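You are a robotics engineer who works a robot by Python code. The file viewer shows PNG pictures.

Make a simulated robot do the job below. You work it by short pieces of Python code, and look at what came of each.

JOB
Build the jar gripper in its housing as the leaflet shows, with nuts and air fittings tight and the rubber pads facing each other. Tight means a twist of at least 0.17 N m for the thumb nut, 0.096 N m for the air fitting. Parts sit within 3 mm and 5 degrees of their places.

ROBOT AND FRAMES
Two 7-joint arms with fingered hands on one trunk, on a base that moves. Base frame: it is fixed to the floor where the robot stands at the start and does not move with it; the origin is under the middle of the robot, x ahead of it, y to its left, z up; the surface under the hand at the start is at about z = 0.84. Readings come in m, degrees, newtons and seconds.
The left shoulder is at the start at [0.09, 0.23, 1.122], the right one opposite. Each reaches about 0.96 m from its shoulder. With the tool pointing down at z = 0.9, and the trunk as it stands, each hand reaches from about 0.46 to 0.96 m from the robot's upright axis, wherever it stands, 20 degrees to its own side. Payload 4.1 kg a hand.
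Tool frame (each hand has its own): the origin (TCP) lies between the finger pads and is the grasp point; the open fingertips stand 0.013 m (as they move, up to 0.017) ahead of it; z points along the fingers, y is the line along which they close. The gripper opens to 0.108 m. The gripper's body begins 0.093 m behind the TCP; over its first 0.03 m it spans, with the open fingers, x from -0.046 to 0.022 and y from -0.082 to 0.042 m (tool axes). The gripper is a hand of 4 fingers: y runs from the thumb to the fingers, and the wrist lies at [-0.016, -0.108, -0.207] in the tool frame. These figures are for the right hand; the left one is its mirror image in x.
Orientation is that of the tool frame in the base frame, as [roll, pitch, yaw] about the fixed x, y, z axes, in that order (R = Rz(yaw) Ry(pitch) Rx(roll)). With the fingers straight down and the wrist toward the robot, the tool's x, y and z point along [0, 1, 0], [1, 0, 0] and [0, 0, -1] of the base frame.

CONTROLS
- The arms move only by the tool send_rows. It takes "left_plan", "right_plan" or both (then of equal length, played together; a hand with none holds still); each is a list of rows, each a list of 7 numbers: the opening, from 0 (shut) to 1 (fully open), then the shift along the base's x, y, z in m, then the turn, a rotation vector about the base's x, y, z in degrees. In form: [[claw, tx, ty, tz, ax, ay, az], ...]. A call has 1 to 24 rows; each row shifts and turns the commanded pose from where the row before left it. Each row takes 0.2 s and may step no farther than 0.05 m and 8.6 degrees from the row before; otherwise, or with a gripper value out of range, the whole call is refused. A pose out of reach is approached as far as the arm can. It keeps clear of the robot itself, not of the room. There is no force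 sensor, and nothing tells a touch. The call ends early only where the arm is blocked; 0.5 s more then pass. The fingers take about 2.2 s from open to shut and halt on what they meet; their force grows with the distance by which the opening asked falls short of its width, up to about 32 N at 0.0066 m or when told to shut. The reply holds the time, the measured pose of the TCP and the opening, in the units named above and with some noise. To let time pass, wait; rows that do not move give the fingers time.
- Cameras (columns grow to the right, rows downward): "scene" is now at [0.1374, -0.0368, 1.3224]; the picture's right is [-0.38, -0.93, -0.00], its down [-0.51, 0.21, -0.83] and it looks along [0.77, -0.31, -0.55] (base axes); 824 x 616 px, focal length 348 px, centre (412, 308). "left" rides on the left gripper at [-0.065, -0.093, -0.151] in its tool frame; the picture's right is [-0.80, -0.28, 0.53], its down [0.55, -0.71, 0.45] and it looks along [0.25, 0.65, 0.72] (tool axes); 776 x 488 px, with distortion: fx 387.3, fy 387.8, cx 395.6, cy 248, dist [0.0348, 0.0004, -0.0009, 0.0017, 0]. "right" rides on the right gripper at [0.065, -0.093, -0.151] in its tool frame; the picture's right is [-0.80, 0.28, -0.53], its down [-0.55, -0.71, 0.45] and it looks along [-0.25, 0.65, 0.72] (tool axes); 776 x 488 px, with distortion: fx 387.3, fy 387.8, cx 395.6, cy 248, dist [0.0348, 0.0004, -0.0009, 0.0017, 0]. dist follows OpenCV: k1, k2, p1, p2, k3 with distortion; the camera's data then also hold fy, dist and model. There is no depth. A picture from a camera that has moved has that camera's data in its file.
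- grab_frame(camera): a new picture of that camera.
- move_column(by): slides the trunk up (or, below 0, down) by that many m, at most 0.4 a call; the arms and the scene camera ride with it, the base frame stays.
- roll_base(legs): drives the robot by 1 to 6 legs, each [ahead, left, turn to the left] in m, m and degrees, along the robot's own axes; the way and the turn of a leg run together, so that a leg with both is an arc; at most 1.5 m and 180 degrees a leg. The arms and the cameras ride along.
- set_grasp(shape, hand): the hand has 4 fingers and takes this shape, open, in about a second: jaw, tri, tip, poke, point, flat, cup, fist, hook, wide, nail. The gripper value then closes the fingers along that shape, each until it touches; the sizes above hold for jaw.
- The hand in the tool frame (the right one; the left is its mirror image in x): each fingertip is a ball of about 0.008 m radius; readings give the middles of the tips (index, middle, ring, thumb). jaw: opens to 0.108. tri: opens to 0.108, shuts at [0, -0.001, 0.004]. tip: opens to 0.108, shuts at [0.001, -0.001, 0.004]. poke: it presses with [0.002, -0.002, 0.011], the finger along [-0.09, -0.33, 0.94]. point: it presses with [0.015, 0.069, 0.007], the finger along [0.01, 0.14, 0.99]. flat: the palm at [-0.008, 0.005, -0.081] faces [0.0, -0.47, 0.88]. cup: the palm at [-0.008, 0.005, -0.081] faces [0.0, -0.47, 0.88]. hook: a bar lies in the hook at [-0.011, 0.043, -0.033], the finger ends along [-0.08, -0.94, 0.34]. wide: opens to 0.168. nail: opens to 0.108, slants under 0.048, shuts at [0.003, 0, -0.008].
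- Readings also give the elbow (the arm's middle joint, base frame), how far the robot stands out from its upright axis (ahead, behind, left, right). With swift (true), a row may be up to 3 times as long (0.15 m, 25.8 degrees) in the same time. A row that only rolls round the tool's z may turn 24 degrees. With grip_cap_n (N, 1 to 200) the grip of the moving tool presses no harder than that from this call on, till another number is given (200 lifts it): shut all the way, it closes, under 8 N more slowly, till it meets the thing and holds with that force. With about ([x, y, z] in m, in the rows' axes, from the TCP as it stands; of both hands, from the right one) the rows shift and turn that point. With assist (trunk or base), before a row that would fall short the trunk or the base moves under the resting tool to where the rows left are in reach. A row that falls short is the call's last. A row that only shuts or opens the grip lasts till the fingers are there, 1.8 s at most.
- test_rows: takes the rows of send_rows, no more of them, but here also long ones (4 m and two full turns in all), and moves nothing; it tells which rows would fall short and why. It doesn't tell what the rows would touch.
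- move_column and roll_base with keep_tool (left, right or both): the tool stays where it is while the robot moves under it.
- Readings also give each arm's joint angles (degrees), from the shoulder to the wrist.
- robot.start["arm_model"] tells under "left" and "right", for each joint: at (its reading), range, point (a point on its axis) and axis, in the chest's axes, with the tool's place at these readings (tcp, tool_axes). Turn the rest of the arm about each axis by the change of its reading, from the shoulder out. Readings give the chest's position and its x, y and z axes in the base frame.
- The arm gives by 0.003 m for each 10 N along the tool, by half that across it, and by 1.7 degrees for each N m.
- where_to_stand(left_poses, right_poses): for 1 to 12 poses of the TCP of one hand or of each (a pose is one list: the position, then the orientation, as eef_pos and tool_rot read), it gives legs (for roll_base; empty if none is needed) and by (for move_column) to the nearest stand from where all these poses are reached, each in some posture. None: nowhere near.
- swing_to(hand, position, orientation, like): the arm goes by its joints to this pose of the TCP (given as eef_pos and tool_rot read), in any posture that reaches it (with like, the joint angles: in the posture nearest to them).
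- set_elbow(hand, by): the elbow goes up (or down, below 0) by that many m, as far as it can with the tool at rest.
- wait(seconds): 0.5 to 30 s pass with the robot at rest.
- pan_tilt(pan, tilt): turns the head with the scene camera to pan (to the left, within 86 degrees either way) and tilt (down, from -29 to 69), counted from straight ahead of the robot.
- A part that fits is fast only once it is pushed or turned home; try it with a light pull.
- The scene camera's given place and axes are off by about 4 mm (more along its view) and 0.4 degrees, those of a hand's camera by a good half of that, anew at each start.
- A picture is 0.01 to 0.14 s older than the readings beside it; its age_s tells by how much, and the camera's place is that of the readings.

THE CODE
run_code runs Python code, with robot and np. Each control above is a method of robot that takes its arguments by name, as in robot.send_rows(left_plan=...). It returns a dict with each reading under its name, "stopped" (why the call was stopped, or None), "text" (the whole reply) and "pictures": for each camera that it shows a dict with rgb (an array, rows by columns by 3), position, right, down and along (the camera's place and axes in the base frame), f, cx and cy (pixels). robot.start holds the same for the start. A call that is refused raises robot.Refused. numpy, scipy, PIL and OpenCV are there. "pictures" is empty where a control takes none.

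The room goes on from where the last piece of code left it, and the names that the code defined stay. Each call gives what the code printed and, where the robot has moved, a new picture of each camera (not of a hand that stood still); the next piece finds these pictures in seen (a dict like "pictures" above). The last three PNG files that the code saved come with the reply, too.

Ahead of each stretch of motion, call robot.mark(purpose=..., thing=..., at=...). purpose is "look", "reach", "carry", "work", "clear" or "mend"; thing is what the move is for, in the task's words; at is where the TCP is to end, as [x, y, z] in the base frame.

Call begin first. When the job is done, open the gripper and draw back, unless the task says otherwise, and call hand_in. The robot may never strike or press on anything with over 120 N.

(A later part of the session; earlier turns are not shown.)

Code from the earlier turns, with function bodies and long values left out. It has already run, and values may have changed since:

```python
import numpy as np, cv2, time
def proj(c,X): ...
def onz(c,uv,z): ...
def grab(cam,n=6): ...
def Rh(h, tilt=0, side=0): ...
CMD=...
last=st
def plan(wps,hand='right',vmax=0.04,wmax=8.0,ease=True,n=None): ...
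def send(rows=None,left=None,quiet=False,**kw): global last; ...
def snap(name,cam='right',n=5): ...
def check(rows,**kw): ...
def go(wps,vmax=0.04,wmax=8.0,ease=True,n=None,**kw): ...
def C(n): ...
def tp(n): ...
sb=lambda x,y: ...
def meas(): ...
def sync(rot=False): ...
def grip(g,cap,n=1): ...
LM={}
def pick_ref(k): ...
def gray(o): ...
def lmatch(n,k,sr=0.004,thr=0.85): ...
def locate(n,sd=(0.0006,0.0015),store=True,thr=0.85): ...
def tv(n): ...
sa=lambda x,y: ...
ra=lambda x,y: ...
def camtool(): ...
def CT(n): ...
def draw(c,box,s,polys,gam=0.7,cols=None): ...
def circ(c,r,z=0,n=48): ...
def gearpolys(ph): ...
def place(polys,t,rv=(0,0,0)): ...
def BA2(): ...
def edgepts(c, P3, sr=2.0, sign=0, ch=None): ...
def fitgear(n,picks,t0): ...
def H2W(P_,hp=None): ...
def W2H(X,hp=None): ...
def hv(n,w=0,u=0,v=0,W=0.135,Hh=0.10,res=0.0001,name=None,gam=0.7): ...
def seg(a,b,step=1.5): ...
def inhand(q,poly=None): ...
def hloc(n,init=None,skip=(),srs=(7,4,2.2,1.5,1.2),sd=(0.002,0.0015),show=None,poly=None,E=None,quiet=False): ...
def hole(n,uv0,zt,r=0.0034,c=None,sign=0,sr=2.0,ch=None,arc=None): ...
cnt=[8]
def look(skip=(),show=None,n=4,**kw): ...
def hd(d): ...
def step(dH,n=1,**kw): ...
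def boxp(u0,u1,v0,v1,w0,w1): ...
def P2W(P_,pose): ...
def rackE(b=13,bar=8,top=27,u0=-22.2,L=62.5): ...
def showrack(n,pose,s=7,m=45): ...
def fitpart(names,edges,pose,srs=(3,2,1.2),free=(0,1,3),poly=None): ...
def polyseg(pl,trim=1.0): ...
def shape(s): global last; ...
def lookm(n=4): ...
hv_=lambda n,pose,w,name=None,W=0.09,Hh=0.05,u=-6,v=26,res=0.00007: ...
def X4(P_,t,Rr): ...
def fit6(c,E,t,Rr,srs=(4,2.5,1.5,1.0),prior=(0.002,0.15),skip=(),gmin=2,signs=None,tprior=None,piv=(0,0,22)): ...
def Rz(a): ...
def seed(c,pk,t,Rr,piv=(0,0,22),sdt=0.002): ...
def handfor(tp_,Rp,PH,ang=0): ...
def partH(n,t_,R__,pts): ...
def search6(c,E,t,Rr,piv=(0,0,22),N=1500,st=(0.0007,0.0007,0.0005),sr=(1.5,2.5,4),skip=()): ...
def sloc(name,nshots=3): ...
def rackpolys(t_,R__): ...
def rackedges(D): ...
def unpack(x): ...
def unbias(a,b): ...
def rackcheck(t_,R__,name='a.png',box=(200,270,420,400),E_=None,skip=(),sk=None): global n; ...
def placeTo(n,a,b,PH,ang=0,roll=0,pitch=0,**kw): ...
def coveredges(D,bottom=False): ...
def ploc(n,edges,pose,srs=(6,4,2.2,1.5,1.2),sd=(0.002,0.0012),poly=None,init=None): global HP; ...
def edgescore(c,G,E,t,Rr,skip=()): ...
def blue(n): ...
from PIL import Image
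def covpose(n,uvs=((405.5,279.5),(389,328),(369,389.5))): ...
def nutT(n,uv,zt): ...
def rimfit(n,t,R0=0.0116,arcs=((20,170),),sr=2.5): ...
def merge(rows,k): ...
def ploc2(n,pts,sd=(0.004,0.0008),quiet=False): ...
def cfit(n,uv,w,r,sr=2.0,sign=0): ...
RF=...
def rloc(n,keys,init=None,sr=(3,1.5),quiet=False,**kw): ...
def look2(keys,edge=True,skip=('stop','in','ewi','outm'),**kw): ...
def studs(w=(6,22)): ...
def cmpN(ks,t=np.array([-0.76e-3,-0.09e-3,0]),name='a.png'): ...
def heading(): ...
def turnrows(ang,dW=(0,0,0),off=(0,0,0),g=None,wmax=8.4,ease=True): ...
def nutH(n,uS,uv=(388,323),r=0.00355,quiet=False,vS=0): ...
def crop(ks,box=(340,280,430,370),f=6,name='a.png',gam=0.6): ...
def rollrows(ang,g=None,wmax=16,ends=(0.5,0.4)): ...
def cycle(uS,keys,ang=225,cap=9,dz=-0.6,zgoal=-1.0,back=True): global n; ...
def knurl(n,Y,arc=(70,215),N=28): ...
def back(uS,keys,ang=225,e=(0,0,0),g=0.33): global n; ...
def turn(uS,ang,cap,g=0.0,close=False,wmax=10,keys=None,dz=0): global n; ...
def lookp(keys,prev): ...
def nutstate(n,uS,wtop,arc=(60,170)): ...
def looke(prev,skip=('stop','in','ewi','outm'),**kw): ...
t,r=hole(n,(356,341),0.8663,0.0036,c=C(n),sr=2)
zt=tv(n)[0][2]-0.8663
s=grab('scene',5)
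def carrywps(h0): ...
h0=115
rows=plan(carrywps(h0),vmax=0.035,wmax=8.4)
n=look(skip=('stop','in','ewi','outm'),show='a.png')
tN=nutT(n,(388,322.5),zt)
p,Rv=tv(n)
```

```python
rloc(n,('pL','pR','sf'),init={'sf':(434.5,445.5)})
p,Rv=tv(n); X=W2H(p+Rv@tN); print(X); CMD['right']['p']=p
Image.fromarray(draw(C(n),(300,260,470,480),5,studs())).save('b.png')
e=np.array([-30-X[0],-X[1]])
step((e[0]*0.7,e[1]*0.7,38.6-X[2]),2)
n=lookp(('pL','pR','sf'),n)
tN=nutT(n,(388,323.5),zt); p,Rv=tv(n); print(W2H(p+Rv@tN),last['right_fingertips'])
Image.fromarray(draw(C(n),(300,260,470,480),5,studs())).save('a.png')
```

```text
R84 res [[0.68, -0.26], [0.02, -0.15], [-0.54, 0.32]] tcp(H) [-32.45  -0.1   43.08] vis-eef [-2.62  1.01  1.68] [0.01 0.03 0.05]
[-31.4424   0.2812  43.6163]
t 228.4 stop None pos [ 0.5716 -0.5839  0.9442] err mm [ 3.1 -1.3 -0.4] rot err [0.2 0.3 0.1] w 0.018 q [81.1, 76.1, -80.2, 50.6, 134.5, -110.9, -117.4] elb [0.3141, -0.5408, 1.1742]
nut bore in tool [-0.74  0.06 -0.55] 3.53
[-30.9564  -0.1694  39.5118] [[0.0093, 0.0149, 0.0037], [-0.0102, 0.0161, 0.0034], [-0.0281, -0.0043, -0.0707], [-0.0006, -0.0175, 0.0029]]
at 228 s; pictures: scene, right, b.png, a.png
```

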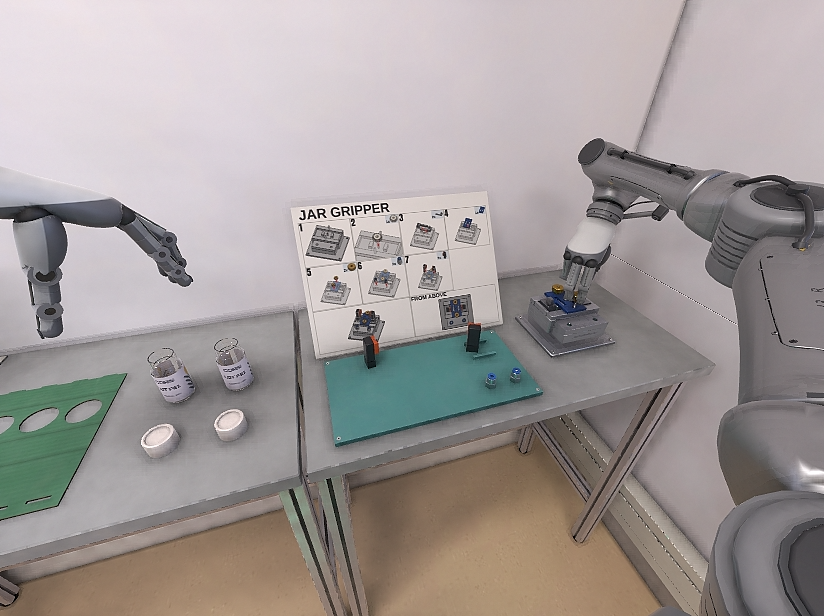

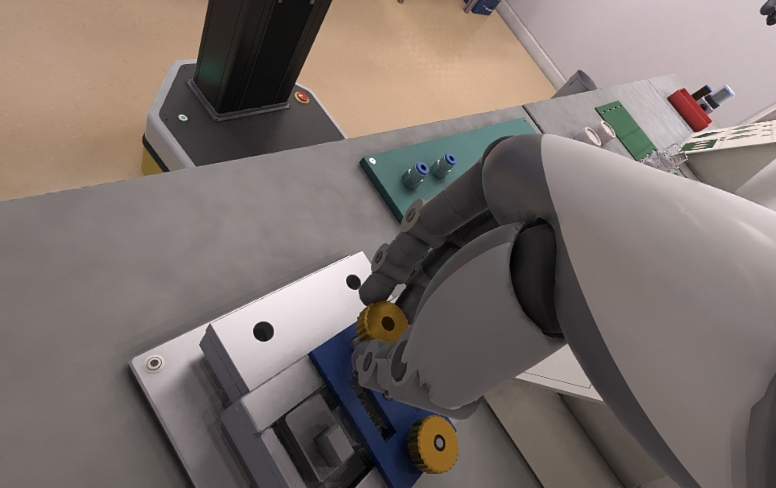

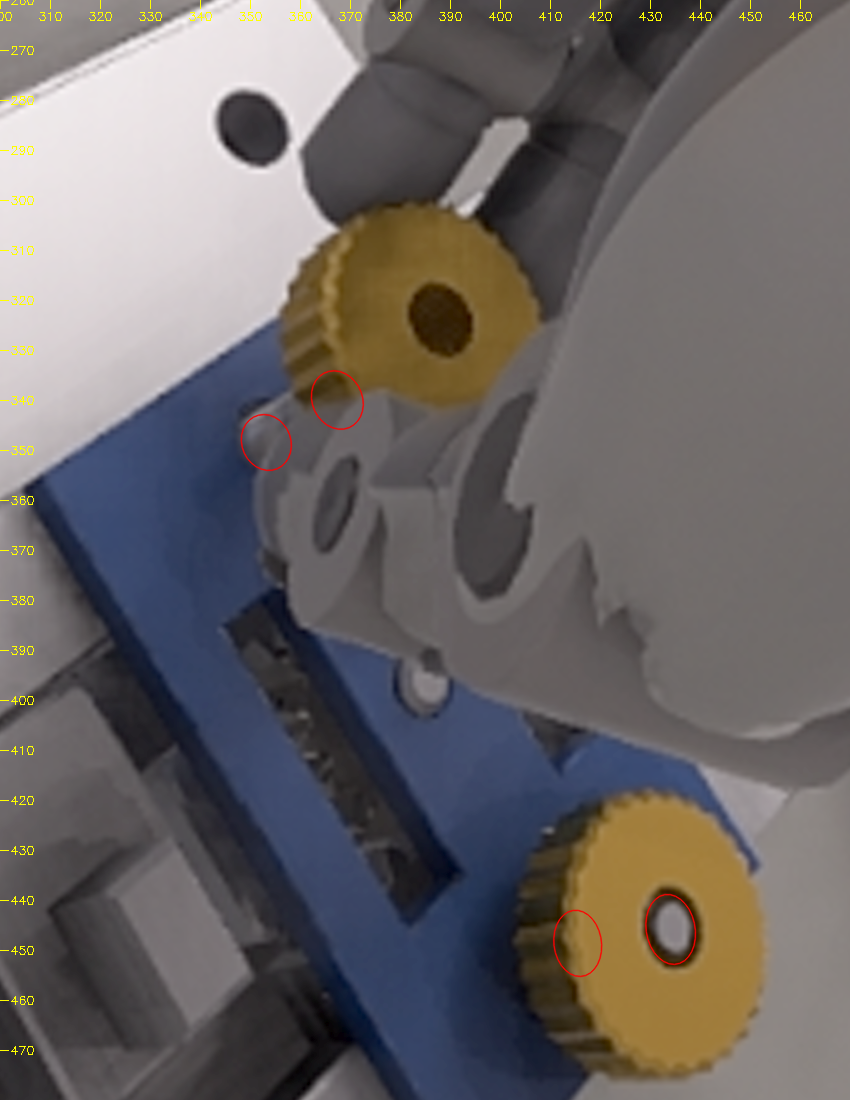

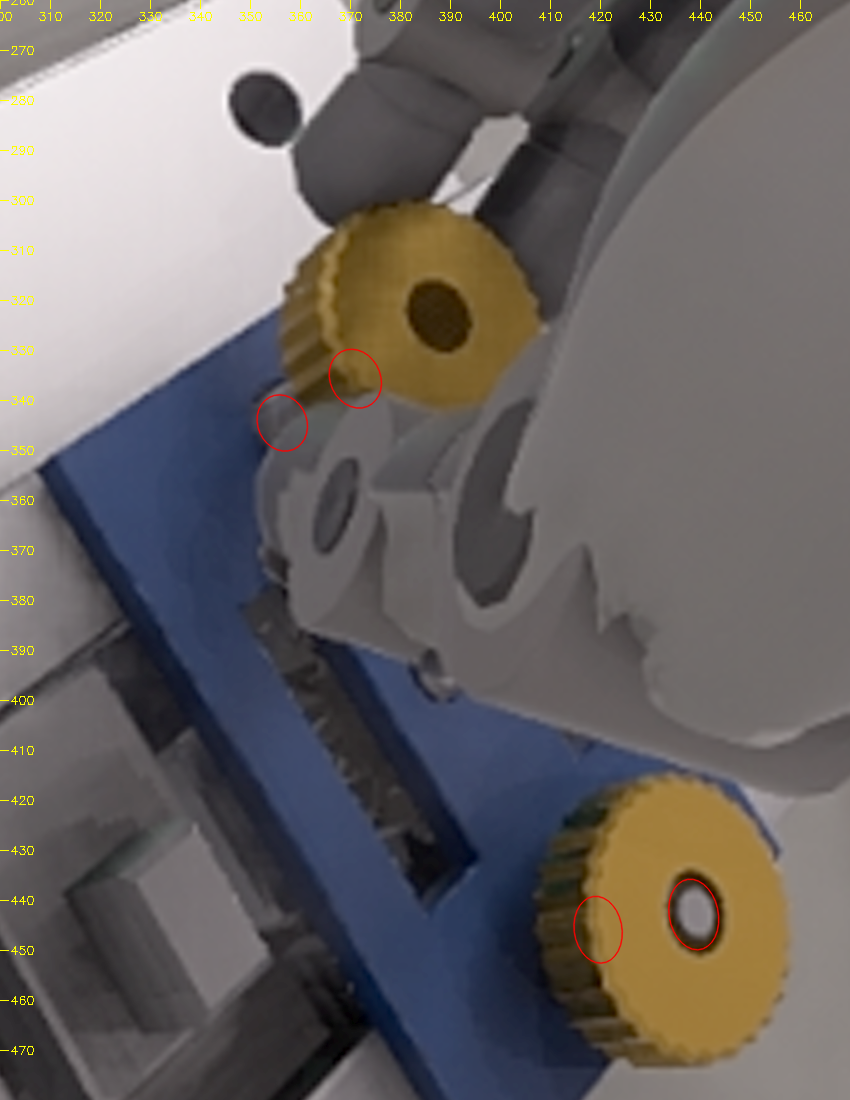

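```python
CMD['right']['p']=p
send([[0.1,*map(float,hd((0.7,0.1,-1.0))),0,0,0],[0.1,0,0,-0.002,0,0,0],[0.1,0,0,-0.003,0,0,0]])
n=lookp(('pL','pR','sf'),n)
tN=nutT(n,(388,323.5),zt); p,Rv=tv(n); print(W2H(p+Rv@tN),last['right_fingertips'])
cmpN(('R84','R85',n))
```

```text
t 229.5 stop None pos [ 0.571  -0.5844  0.9376] err mm [ 2.  -1.6 -1.9] rot err [0.2 0.3 0.2] w 0.0185 q [80.4, 76.2, -80.1, 51.1, 134.5, -110.2, -117.6] elb [0.3141, -0.542, 1.1728]
nut bore in tool [-0.76  0.09 -0.55] 3.55
[-31.6184  -0.2979  32.8901] [[0.0093, 0.0149, 0.0037], [-0.0102, 0.0161, 0.0034], [-0.0281, -0.0043, -0.0707], [-0.0006, -0.0175, 0.0029]]
at 229 s; pictures: scene, right, a.png
```

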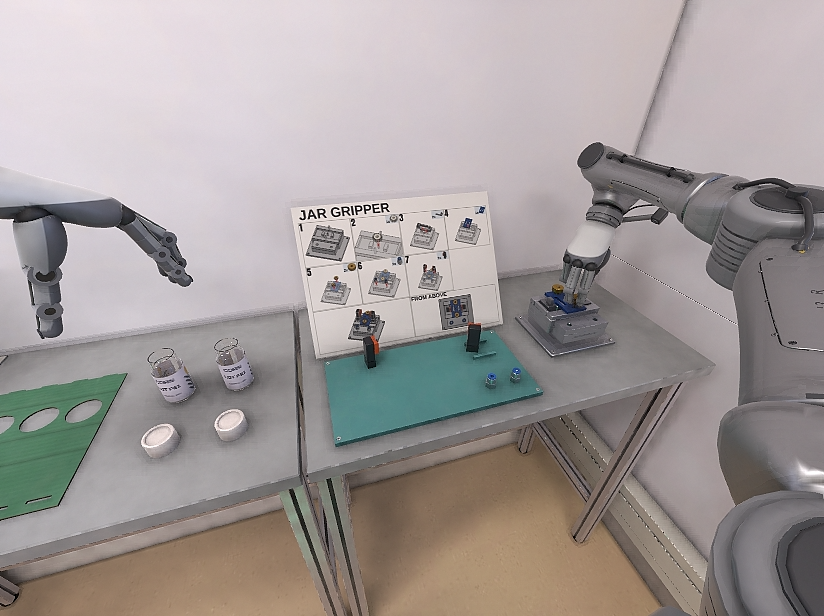

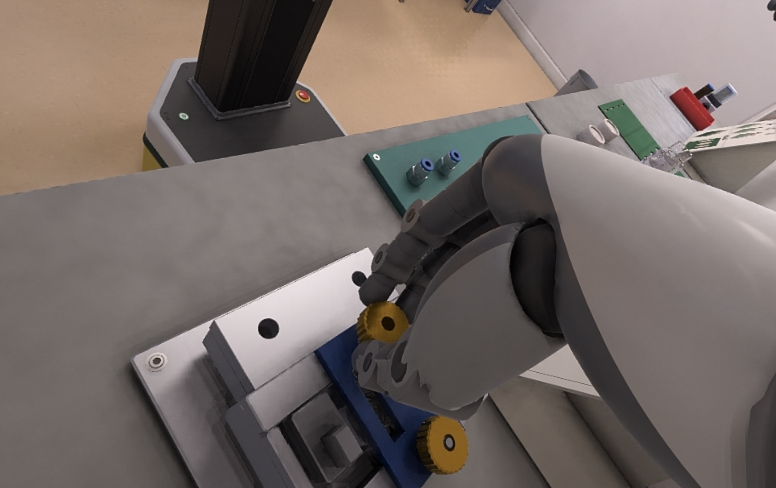

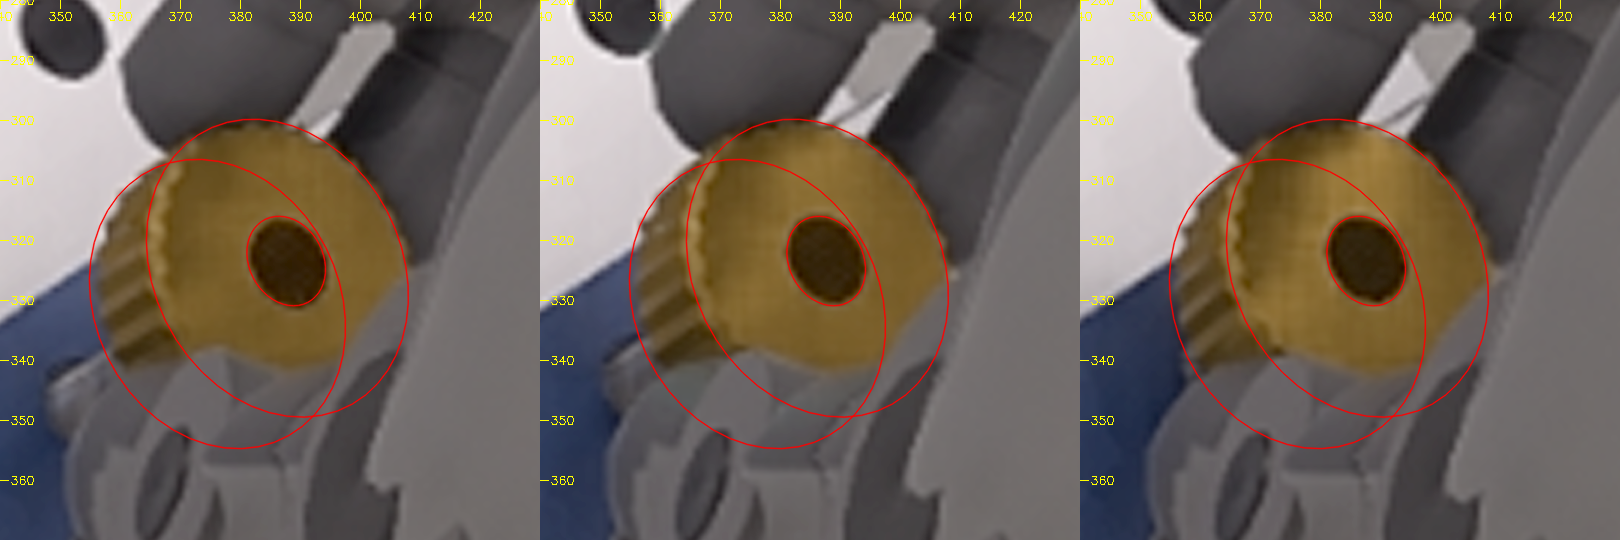

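```python
q1,Y1,r1=cfit('R84',(153,366.3),-54,2.0,sr=1.5); q2,Y2,r2=cfit('R58',(23,397.3),-54,2.0,sr=1.5); print(q1,Y1,r1,q2,Y2,r2)
from numpy.linalg import lstsq
def tri2(obs):
    A=np.zeros((3,3));b=np.zeros(3)
    for k,q in obs:
        o=C(k)['position']; d=onz(C(k),q,0.85)-o; d/=np.linalg.norm(d); M=np.eye(3)-np.outer(d,d); A+=M; b+=M@o
    return np.linalg.solve(A,b)
print(W2H(tri2([('R84',q1),('R58',q2)])))
RF['scNR']=(tuple(Y1),r1)
for k in ('R85',n):
    rloc(k,('pR','sf','scNR')); p,Rv=tv(k); print(W2H(p+Rv@tN))
```

```text
[153.1375 366.2702] [-81.0455 -71.5803 -54.    ] 1.7336324070632338 [ 22.5636 396.7575] [-81.0405 -71.8812 -54.    ] 1.779771815495716
[-80.4163 -72.1369 -50.8209]
R85 res [[0.16, -0.25], [-0.19, 0.37], [0.04, -0.16]] tcp(H) [-31.61  -0.59  38.74] vis-eef [-3.34  1.05  1.04] [-0.    0.02  0.04]
[-30.9998  -0.1375  39.2831]
R86 res [[0.06, -0.18], [-0.09, 0.18], [0.04, -0.02]] tcp(H) [-32.28  -0.78  32.15] vis-eef [-3.42  1.42  1.05] [-0.    0.01  0.02]
[-31.6635  -0.3264  32.6931]
at 229 s; pictures: none, as the robot has not moved
```

```python
p=tv(n)[0]; CMD['right']['p']=p
send([[0.1,*map(float,hd((1.4,0.3,-0.5))),0,0,0],[0.1,0,0,-0.002,0,0,0],[0.1,0,0,-0.002,0,0,0]])
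KN=('pR','sf','scNR')
n=lookp(KN,n)
tN=nutT(n,(388,323.5),zt); p,Rv=tv(n); print(W2H(p+Rv@tN),last['right_fingertips'])
cmpN(('R85','R86',n))
```

```text
t 230.6 stop None pos [ 0.5712 -0.5846  0.9329] err mm [ 2.2 -1.8 -1.3] rot err [0.1 0.4 0.1] w 0.0181 q [80.6, 75.7, -81.6, 50.8, 135.1, -109.3, -118.2] elb [0.3152, -0.5393, 1.1731]
drop sf 2.7243350598585967
drop sf 2.8577677477237615
nut bore in tool [-0.5  -0.25 -0.55] 3.49
[-30.2639   0.1948  27.8454] [[0.0093, 0.0149, 0.0037], [-0.0102, 0.0161, 0.0034], [-0.0281, -0.0043, -0.0707], [-0.0006, -0.0175, 0.0029]]
at 231 s; pictures: scene, right, a.png
```

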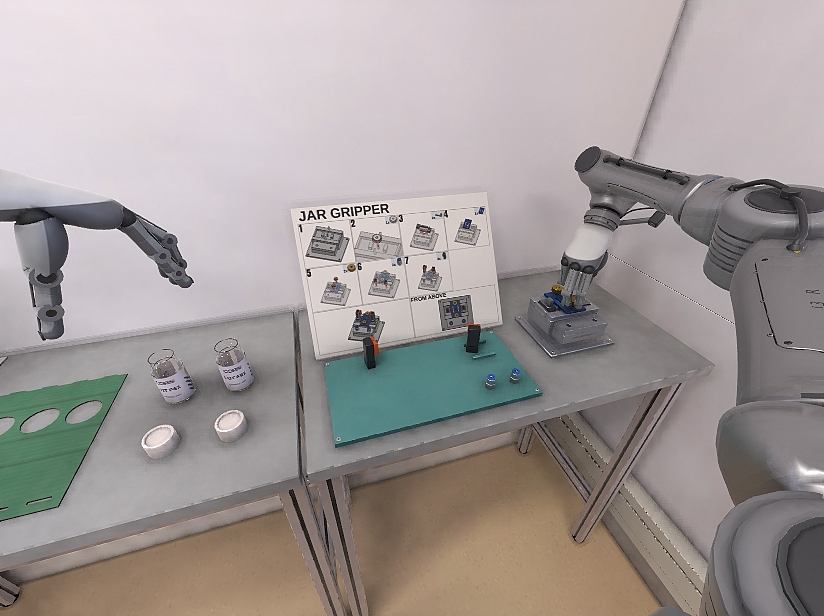

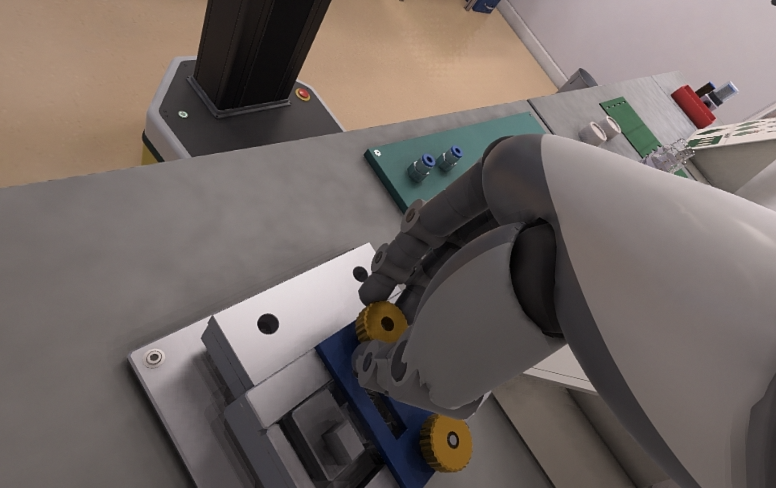

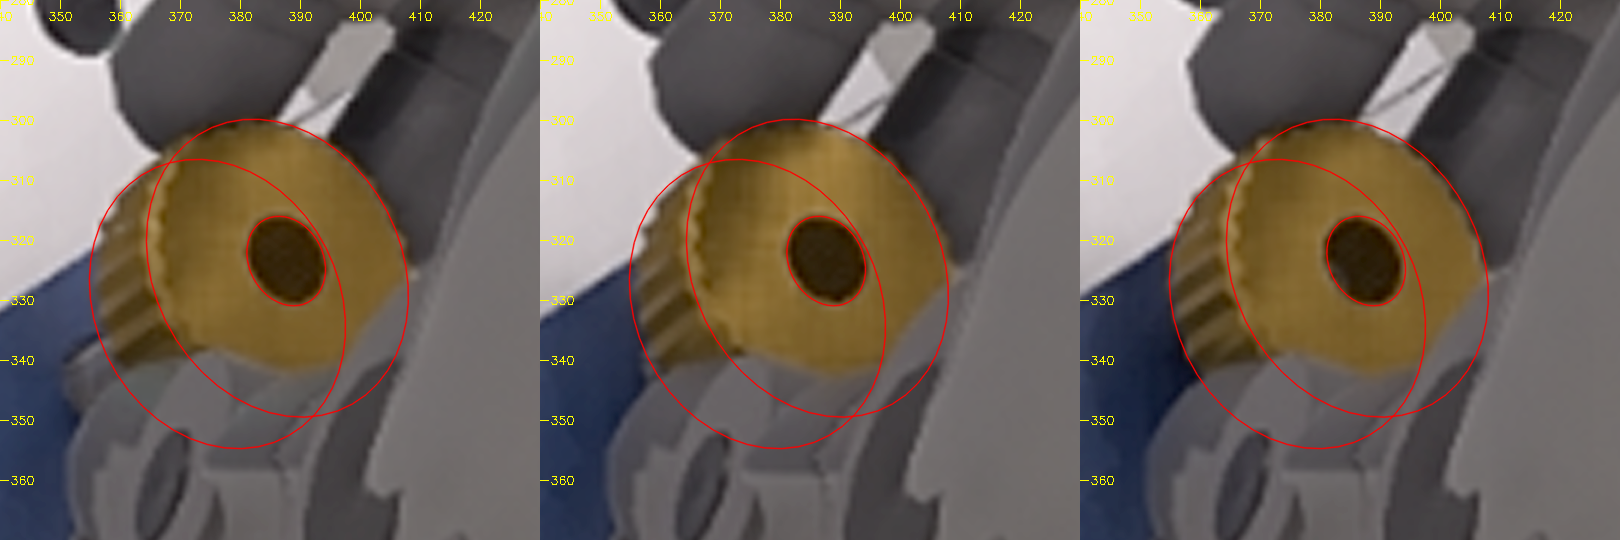

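```python
CMD['right']['p']=p
robot.mark(purpose='work',thing='thumb nut',at=[float(x) for x in H2W((-30,0,22))])
rows=[[0.1,0,0,-0.0012,0,0,0],[0.1,0,0,-0.0011,0,0,-3.0],[0.1,0,0,0,0,0,-8.0]]+rollrows(-279,g=0.1,wmax=15,ends=(0.75,0.4))
print(len(rows))
if check(rows): send(rows)
n=look(skip=('stop','in','ewi','outm','port'),show='b.png'); print(last['right_fingertips']); Y=nutH(n,-30); print(knurl(n,Y)); crop(('R87',n),(350,292,416,352),8)
```

```text
23
t 235.7 stop None pos [ 0.5727 -0.5841  0.9307] err mm [ 3.6 -1.9 -0.8] rot err [ 0.  -0.2 -0. ] w 0.0186 q [108.4, 62.4, -140.3, 63.9, 134.9, -100.5, 173.2] elb [0.3688, -0.4565, 1.2614]
R88 pts 87 med 0.09 tcp(H) [-30.43  -0.5   26.27] vis-raw [-3.28  0.37  1.61] vis-eef [-3.25  1.24  2.07] rot [ 0.    0.02 -0.  ]
[[0.0093, 0.0149, 0.0037], [-0.0091, 0.0164, 0.0044], [-0.0281, -0.0043, -0.0707], [-0.0006, -0.0175, 0.0029]]
R88 nut top [-30.2   -0.47  26.03] r 3.52 in tool [ 0.01 -0.23  0.25]
(-5.28227032028788, 0.7023976864835558)
at 236 s; pictures: scene, right, b.png, a.png
```

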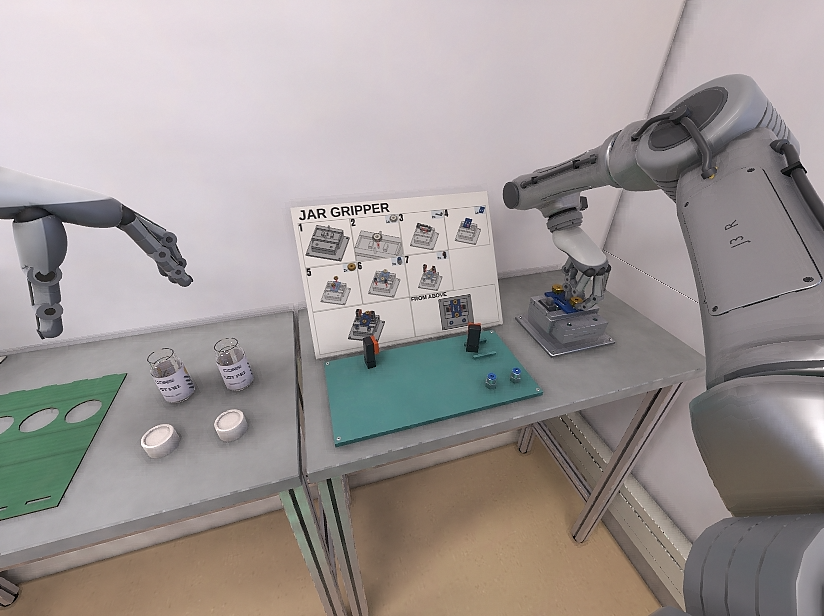

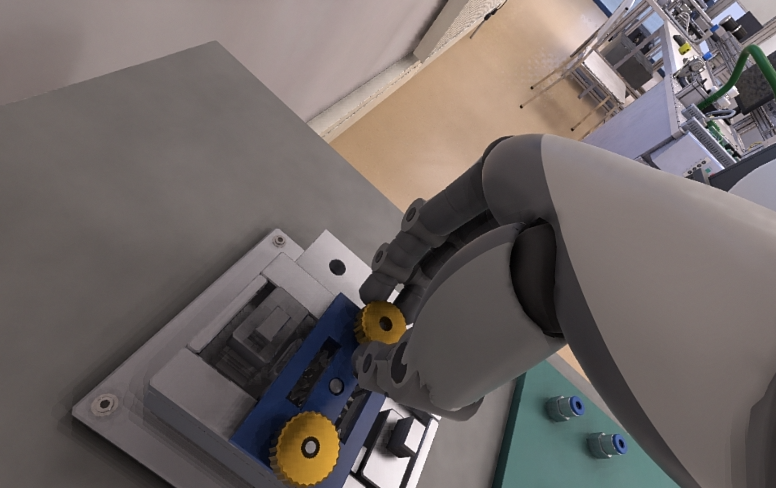

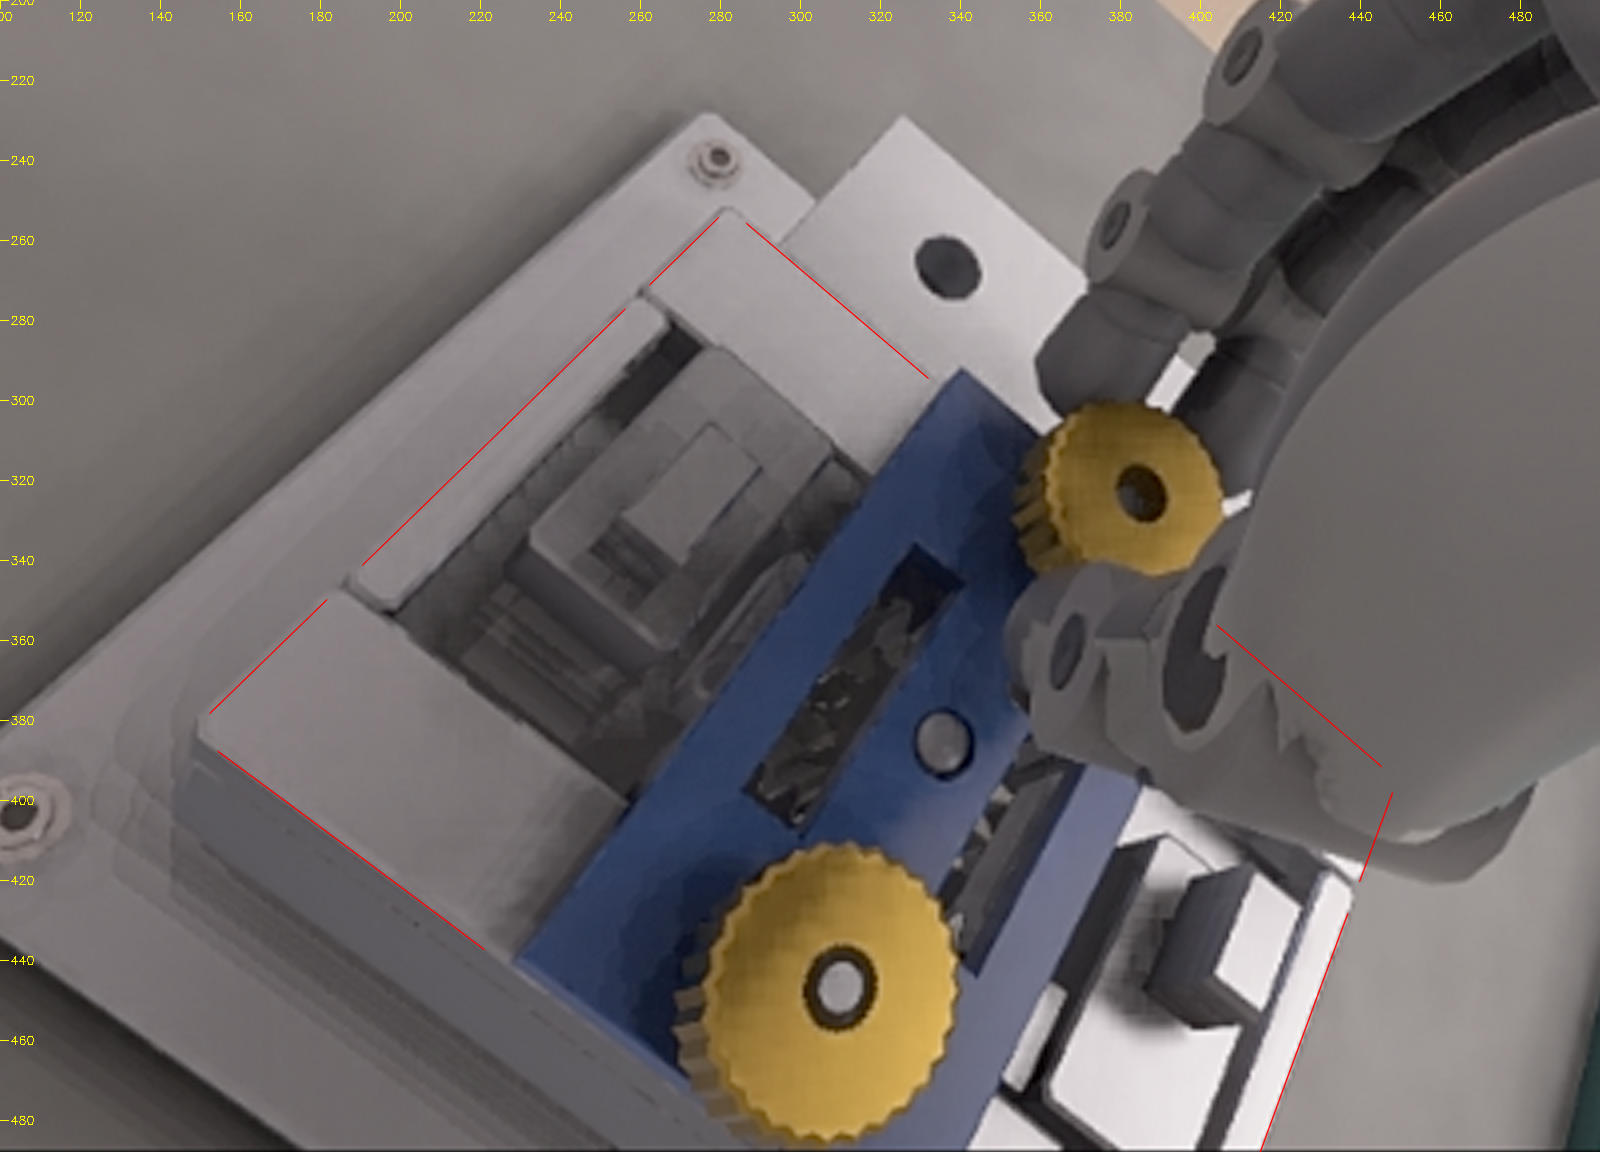

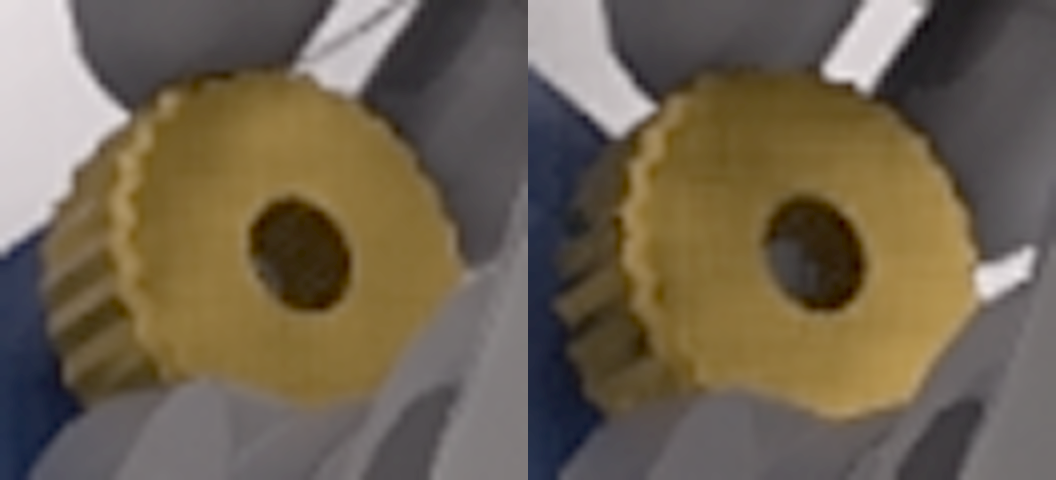

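```python
SKE=('stop','in','ewi','outm','port')
prevS='R87'; prevE='R88'
def back2(uS,keys,ang,e=(0,0,0),g=0.33):
    global n,prevS
    CMD['right']['p']=tv(n)[0]
    rows=[[g,0,0,0,0,0,0],[g,*map(float,hd(e)),0,0,7.0]]+rollrows(ang-7,g=g,wmax=22,ends=(0.7,0.4))
    if not check(rows): raise Exception('reach')
    r=send(rows,quiet=True)
    if r['stopped']: raise Exception('stopped')
    n=lookp(keys,prevS); prevS=n; Y2=nutH(n,uS); print('   t',last['time'],'tcp',W2H(tv(n)[0]).round(2),'knurl',np.round(knurl(n,Y2),1),last['right_joint angles']); return Y2
def fwd2(uS,ang,dz=-0.7,cap=9):
    global n,prevE
    CMD['right']['p']=tv(n)[0]
    rows=[[0.1,0,0,0,0,0,0],[0.1,0,0,dz*1e-3,0,0,-7.0]]+rollrows(-(ang-7),g=0.1,wmax=16,ends=(0.8,0.4))
    if not check(rows): raise Exception('reach')
    r=send(rows,grip_cap_n=cap,quiet=True)
    if r['stopped']: raise Exception('stopped')
    n=looke(prevE,skip=SKE); prevE=n; Y1=nutH(n,uS); print('   tcp',W2H(tv(n)[0]).round(2),'knurl',np.round(knurl(n,Y1),1),np.round(np.array(last['right_fingertips'])[[0,1,3]]*1e3,1).tolist(),last['right_joint angles']); return Y1
def corrE(uS,Y,zgoal=-1.0):
    X=W2H(tv(prevS)[0]); return np.clip(np.array([uS-X[0],-X[1],Y[2]+zgoal-X[2]])*0.6,-0.8,0.8)
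Y=back2(-30,KN,290,e=(0,0,-0.5)); ks=[n]
for i in range(2):
    fwd2(-30,287); Y=back2(-30,KN,287,e=corrE(-30,Y)); ks.append(n)
crop(ks,(350,292,416,352),7)
```

```text
R89 nut top [-30.24   0.01  25.27] r 3.49 in tool [ 1.13 -0.79 -0.05]
   t 240.5 tcp [-29.66   1.27  25.23] knurl [2.1 0.7] [84.5, 75.5, -90.2, 50.2, 139.5, -107.2, -120.7]
R90 nut top [-30.18  -0.51  25.26] r 3.52 in tool [ 0.66 -0.11 -0.2 ]
   tcp [-30.44   0.1   25.06] knurl [0.5 0.8] [[10.3, 15.6, 4.2], [-10.1, 15.2, 3.9], [-0.2, -17.0, 3.8]] [107.4, 64.1, -136.2, 66.2, 130.4, -101.1, 173.1]
drop scNR 2.385115226826839
drop sf 2.4595735202448865
R91 nut top [-30.35   0.02  24.48] r 3.51 in tool [-0.28 -0.68 -0.41]
   t 250.6 tcp [-30.94   0.47  24.07] knurl [5.  0.9] [83.5, 75.6, -88.9, 50.3, 138.8, -107.3, -120.4]
R92 nut top [-30.16  -0.43  24.37] r 3.55 in tool [ 0.08 -0.78 -0.87]
   tcp [-30.94  -0.53  23.5 ] knurl [3.9 0.7] [[9.6, 13.7, 4.9], [-9.9, 15.6, 4.1], [-0.8, -17.4, 3.4]] [107.2, 64.3, -136.0, 66.0, 130.5, -101.3, 172.9]
drop sf 2.7437585325123277
drop scNR 2.1982782032122588
R93 nut top [-28.71  -0.08  26.46] r 2.08 in tool [ 0.14 -1.9  -2.92]
   t 261.2 tcp [-29.55   1.64  23.55] knurl [-1.6  0.1] [84.4, 75.3, -90.4, 50.2, 139.3, -107.1, -120.9]
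at 261 s; pictures: scene, right, a.png
```

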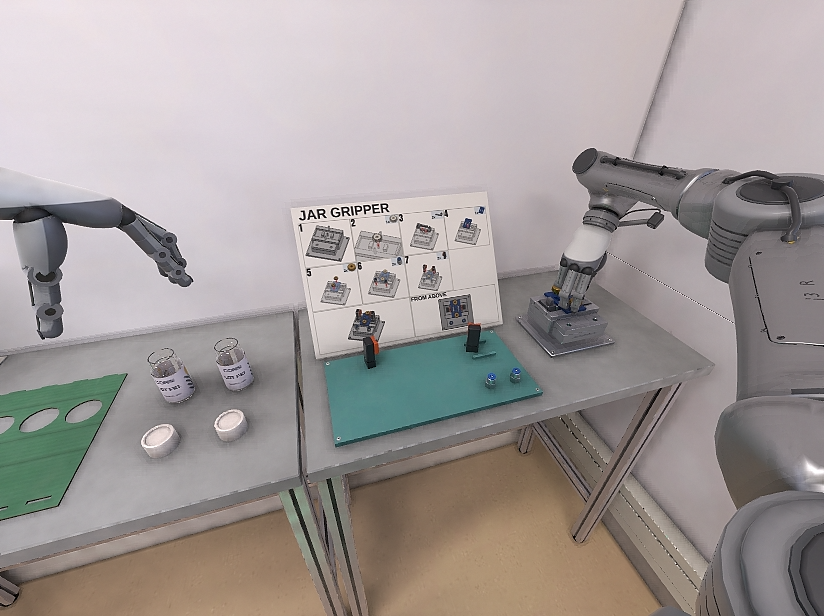

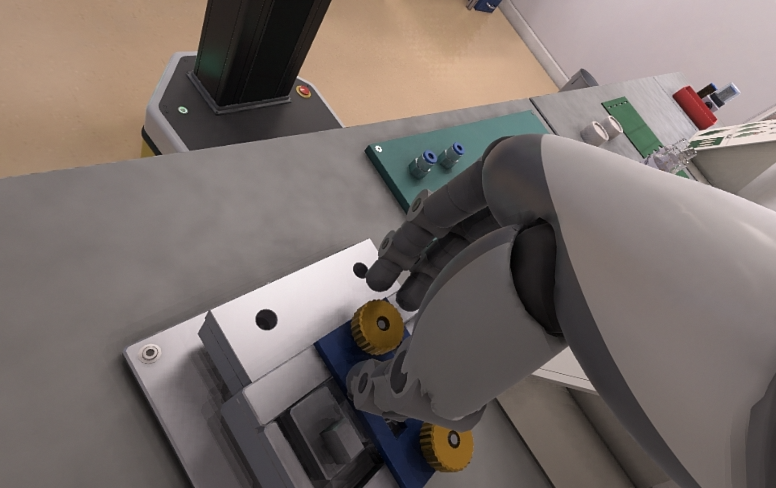

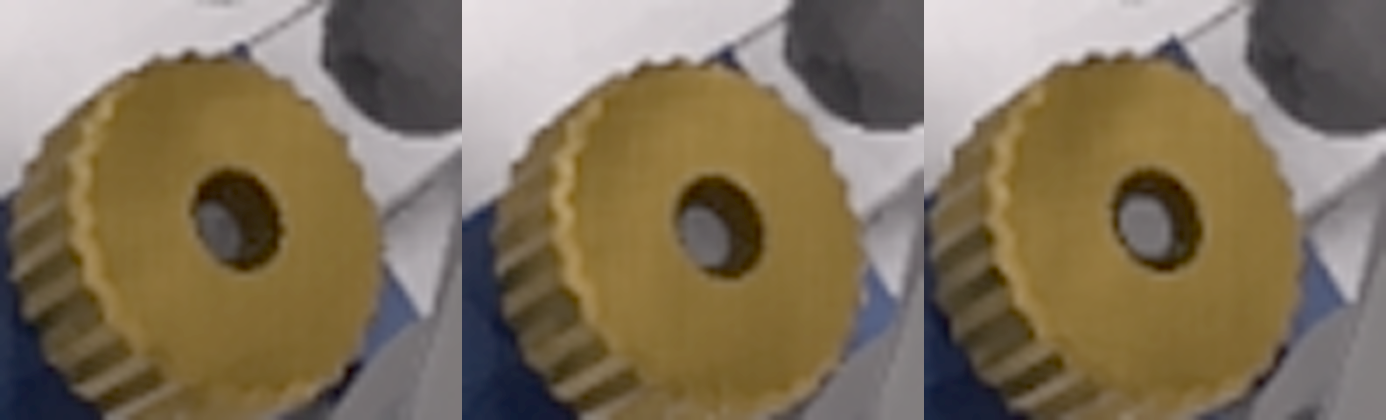

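```python
_nutH=nutH; WT=[23.9]
def nutH(n,uS,uv=None,**kw):
    if uv is None: uv=proj(C(n),H2W((uS,0,WT[0]))[None])[0]
    return _nutH(n,uS,uv=uv,**kw)
Y=nutH(n,-30); print(knurl(n,Y)); ks=[]
for i in range(2):
    WT[0]-=0.8
    fwd2(-30,287); Y=back2(-30,KN,287,e=corrE(-30,Y,zgoal=-0.7)); ks.append(n)
crop(ks,(350,292,416,352),7)
```

```text
R93 nut top [-30.27   0.01  23.59] r 3.52 in tool [ 1.45 -1.03 -0.05]
(-4.158821547629983, 0.8417315559556487)
R94 nut top [-30.16  -0.45  23.6 ] r 3.48 in tool [ 0.58 -0.14 -0.67]
   tcp [-30.44   0.08  22.94] knurl [-4.4  0.6] [[10.0, 16.3, 4.6], [-8.7, 15.6, 3.5], [0.2, -16.7, 2.5]] [106.9, 64.2, -135.8, 66.1, 130.2, -100.9, 172.8]
R95 nut top [-31.13   0.06  22.77] r 3.49 in tool [-0.43  0.3  -2.56]
   t 271.4 tcp [-31.33  -0.41  20.2 ] knurl [0.4 0.8] [83.2, 75.5, -88.8, 50.4, 138.5, -107.0, -121.1]
R96 nut top [-30.12  -0.34  22.83] r 3.48 in tool [-0.46 -0.68 -0.63]
   tcp [-30.68  -0.95  22.2 ] knurl [0.3 0.8] [[9.4, 15.7, 3.7], [-8.6, 15.4, 3.6], [0.0, -18.5, 2.8]] [106.9, 64.3, -135.8, 66.5, 129.7, -100.9, 173.5]
drop scNR 2.211267855290341
R97 nut top [-31.16   0.05  22.16] r 3.46 in tool [ 0.49  1.45 -1.06]
   t 281.7 tcp [-29.99  -0.94  21.1 ] knurl [5.  0.9] [83.8, 75.1, -89.7, 49.2, 139.0, -107.5, -121.7]
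at 282 s; pictures: scene, right, a.png
```

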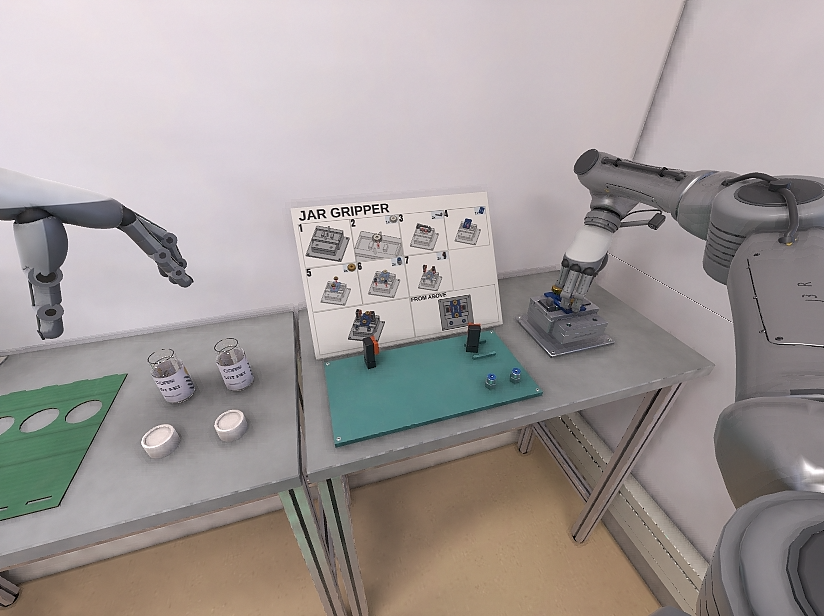

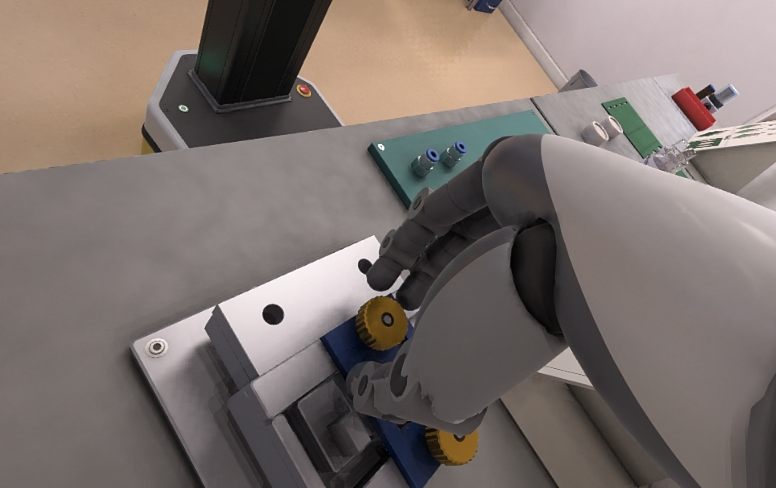

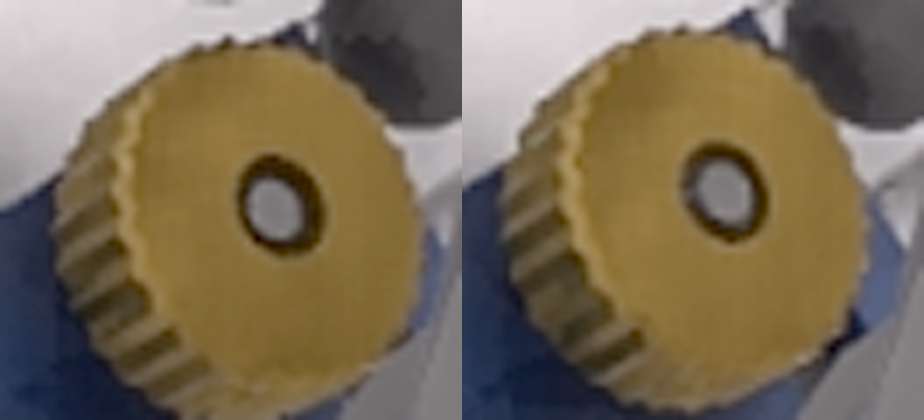

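```python
CMD['right']['p']=np.array(last['right_eef_pos'])+[-0.003,0.0012,0.0012]
rows=[[0.1,0,0,0,0,0,0],[0.1,*map(float,CMD['right']['R'][:,1]*0.0005),0,0,-7.0]]+rollrows(-123,g=0.1,wmax=16,ends=(0.8,0.4))
if check(rows): send(rows,grip_cap_n=9)
cnt[0]+=1; n='R%d'%cnt[0]; snap(n,n=5); hloc(n,init=W2H(np.array(last['right_eef_pos'])+[-0.001,0.0005,0.0007])-W2H(tp(n)[0]),skip=('stop','in','ewi','outm'),show='b.png')
WT[0]=22.2; Y=nutstate(n,-30,22.2); print(knurl(n,Y),knurl(n,Y,arc=(60,170))); crop(('R97',n),(350,292,416,352),7)
```

```text
t 285.0 stop None pos [ 0.5719 -0.5833  0.927 ] err mm [ 1.2  0.2 -2.5] rot err [ 0.2 -0.4  0.2] w 0.0194 q [90.7, 106.7, -106.5, 114.0, 68.2, -41.0, 54.2] elb [0.1252, -0.6034, 1.2182]
R98 pts 105 med 0.16 tcp(H) [-28.85  -0.35  20.72] vis-raw [0.43 0.67 0.44] vis-eef [-0.86  0.45  0.22] rot [ 0.01  0.   -0.  ]
R98 top [-29.94   0.06  22.08] in tool [ 0.2 -1.1 -1.4] head -14.74 lag 0.26 knurl amp 0.7 world 4.0 [[8.8, 14.8, 3.6], [-10.4, 15.4, 3.3], [-0.3, -17.6, 2.7]] 0.0194
(-5.910021969621311, 0.5612230270928368) (-5.8514584310087425, 0.6984768381776996)
at 285 s; pictures: scene, right, b.png, a.png
```

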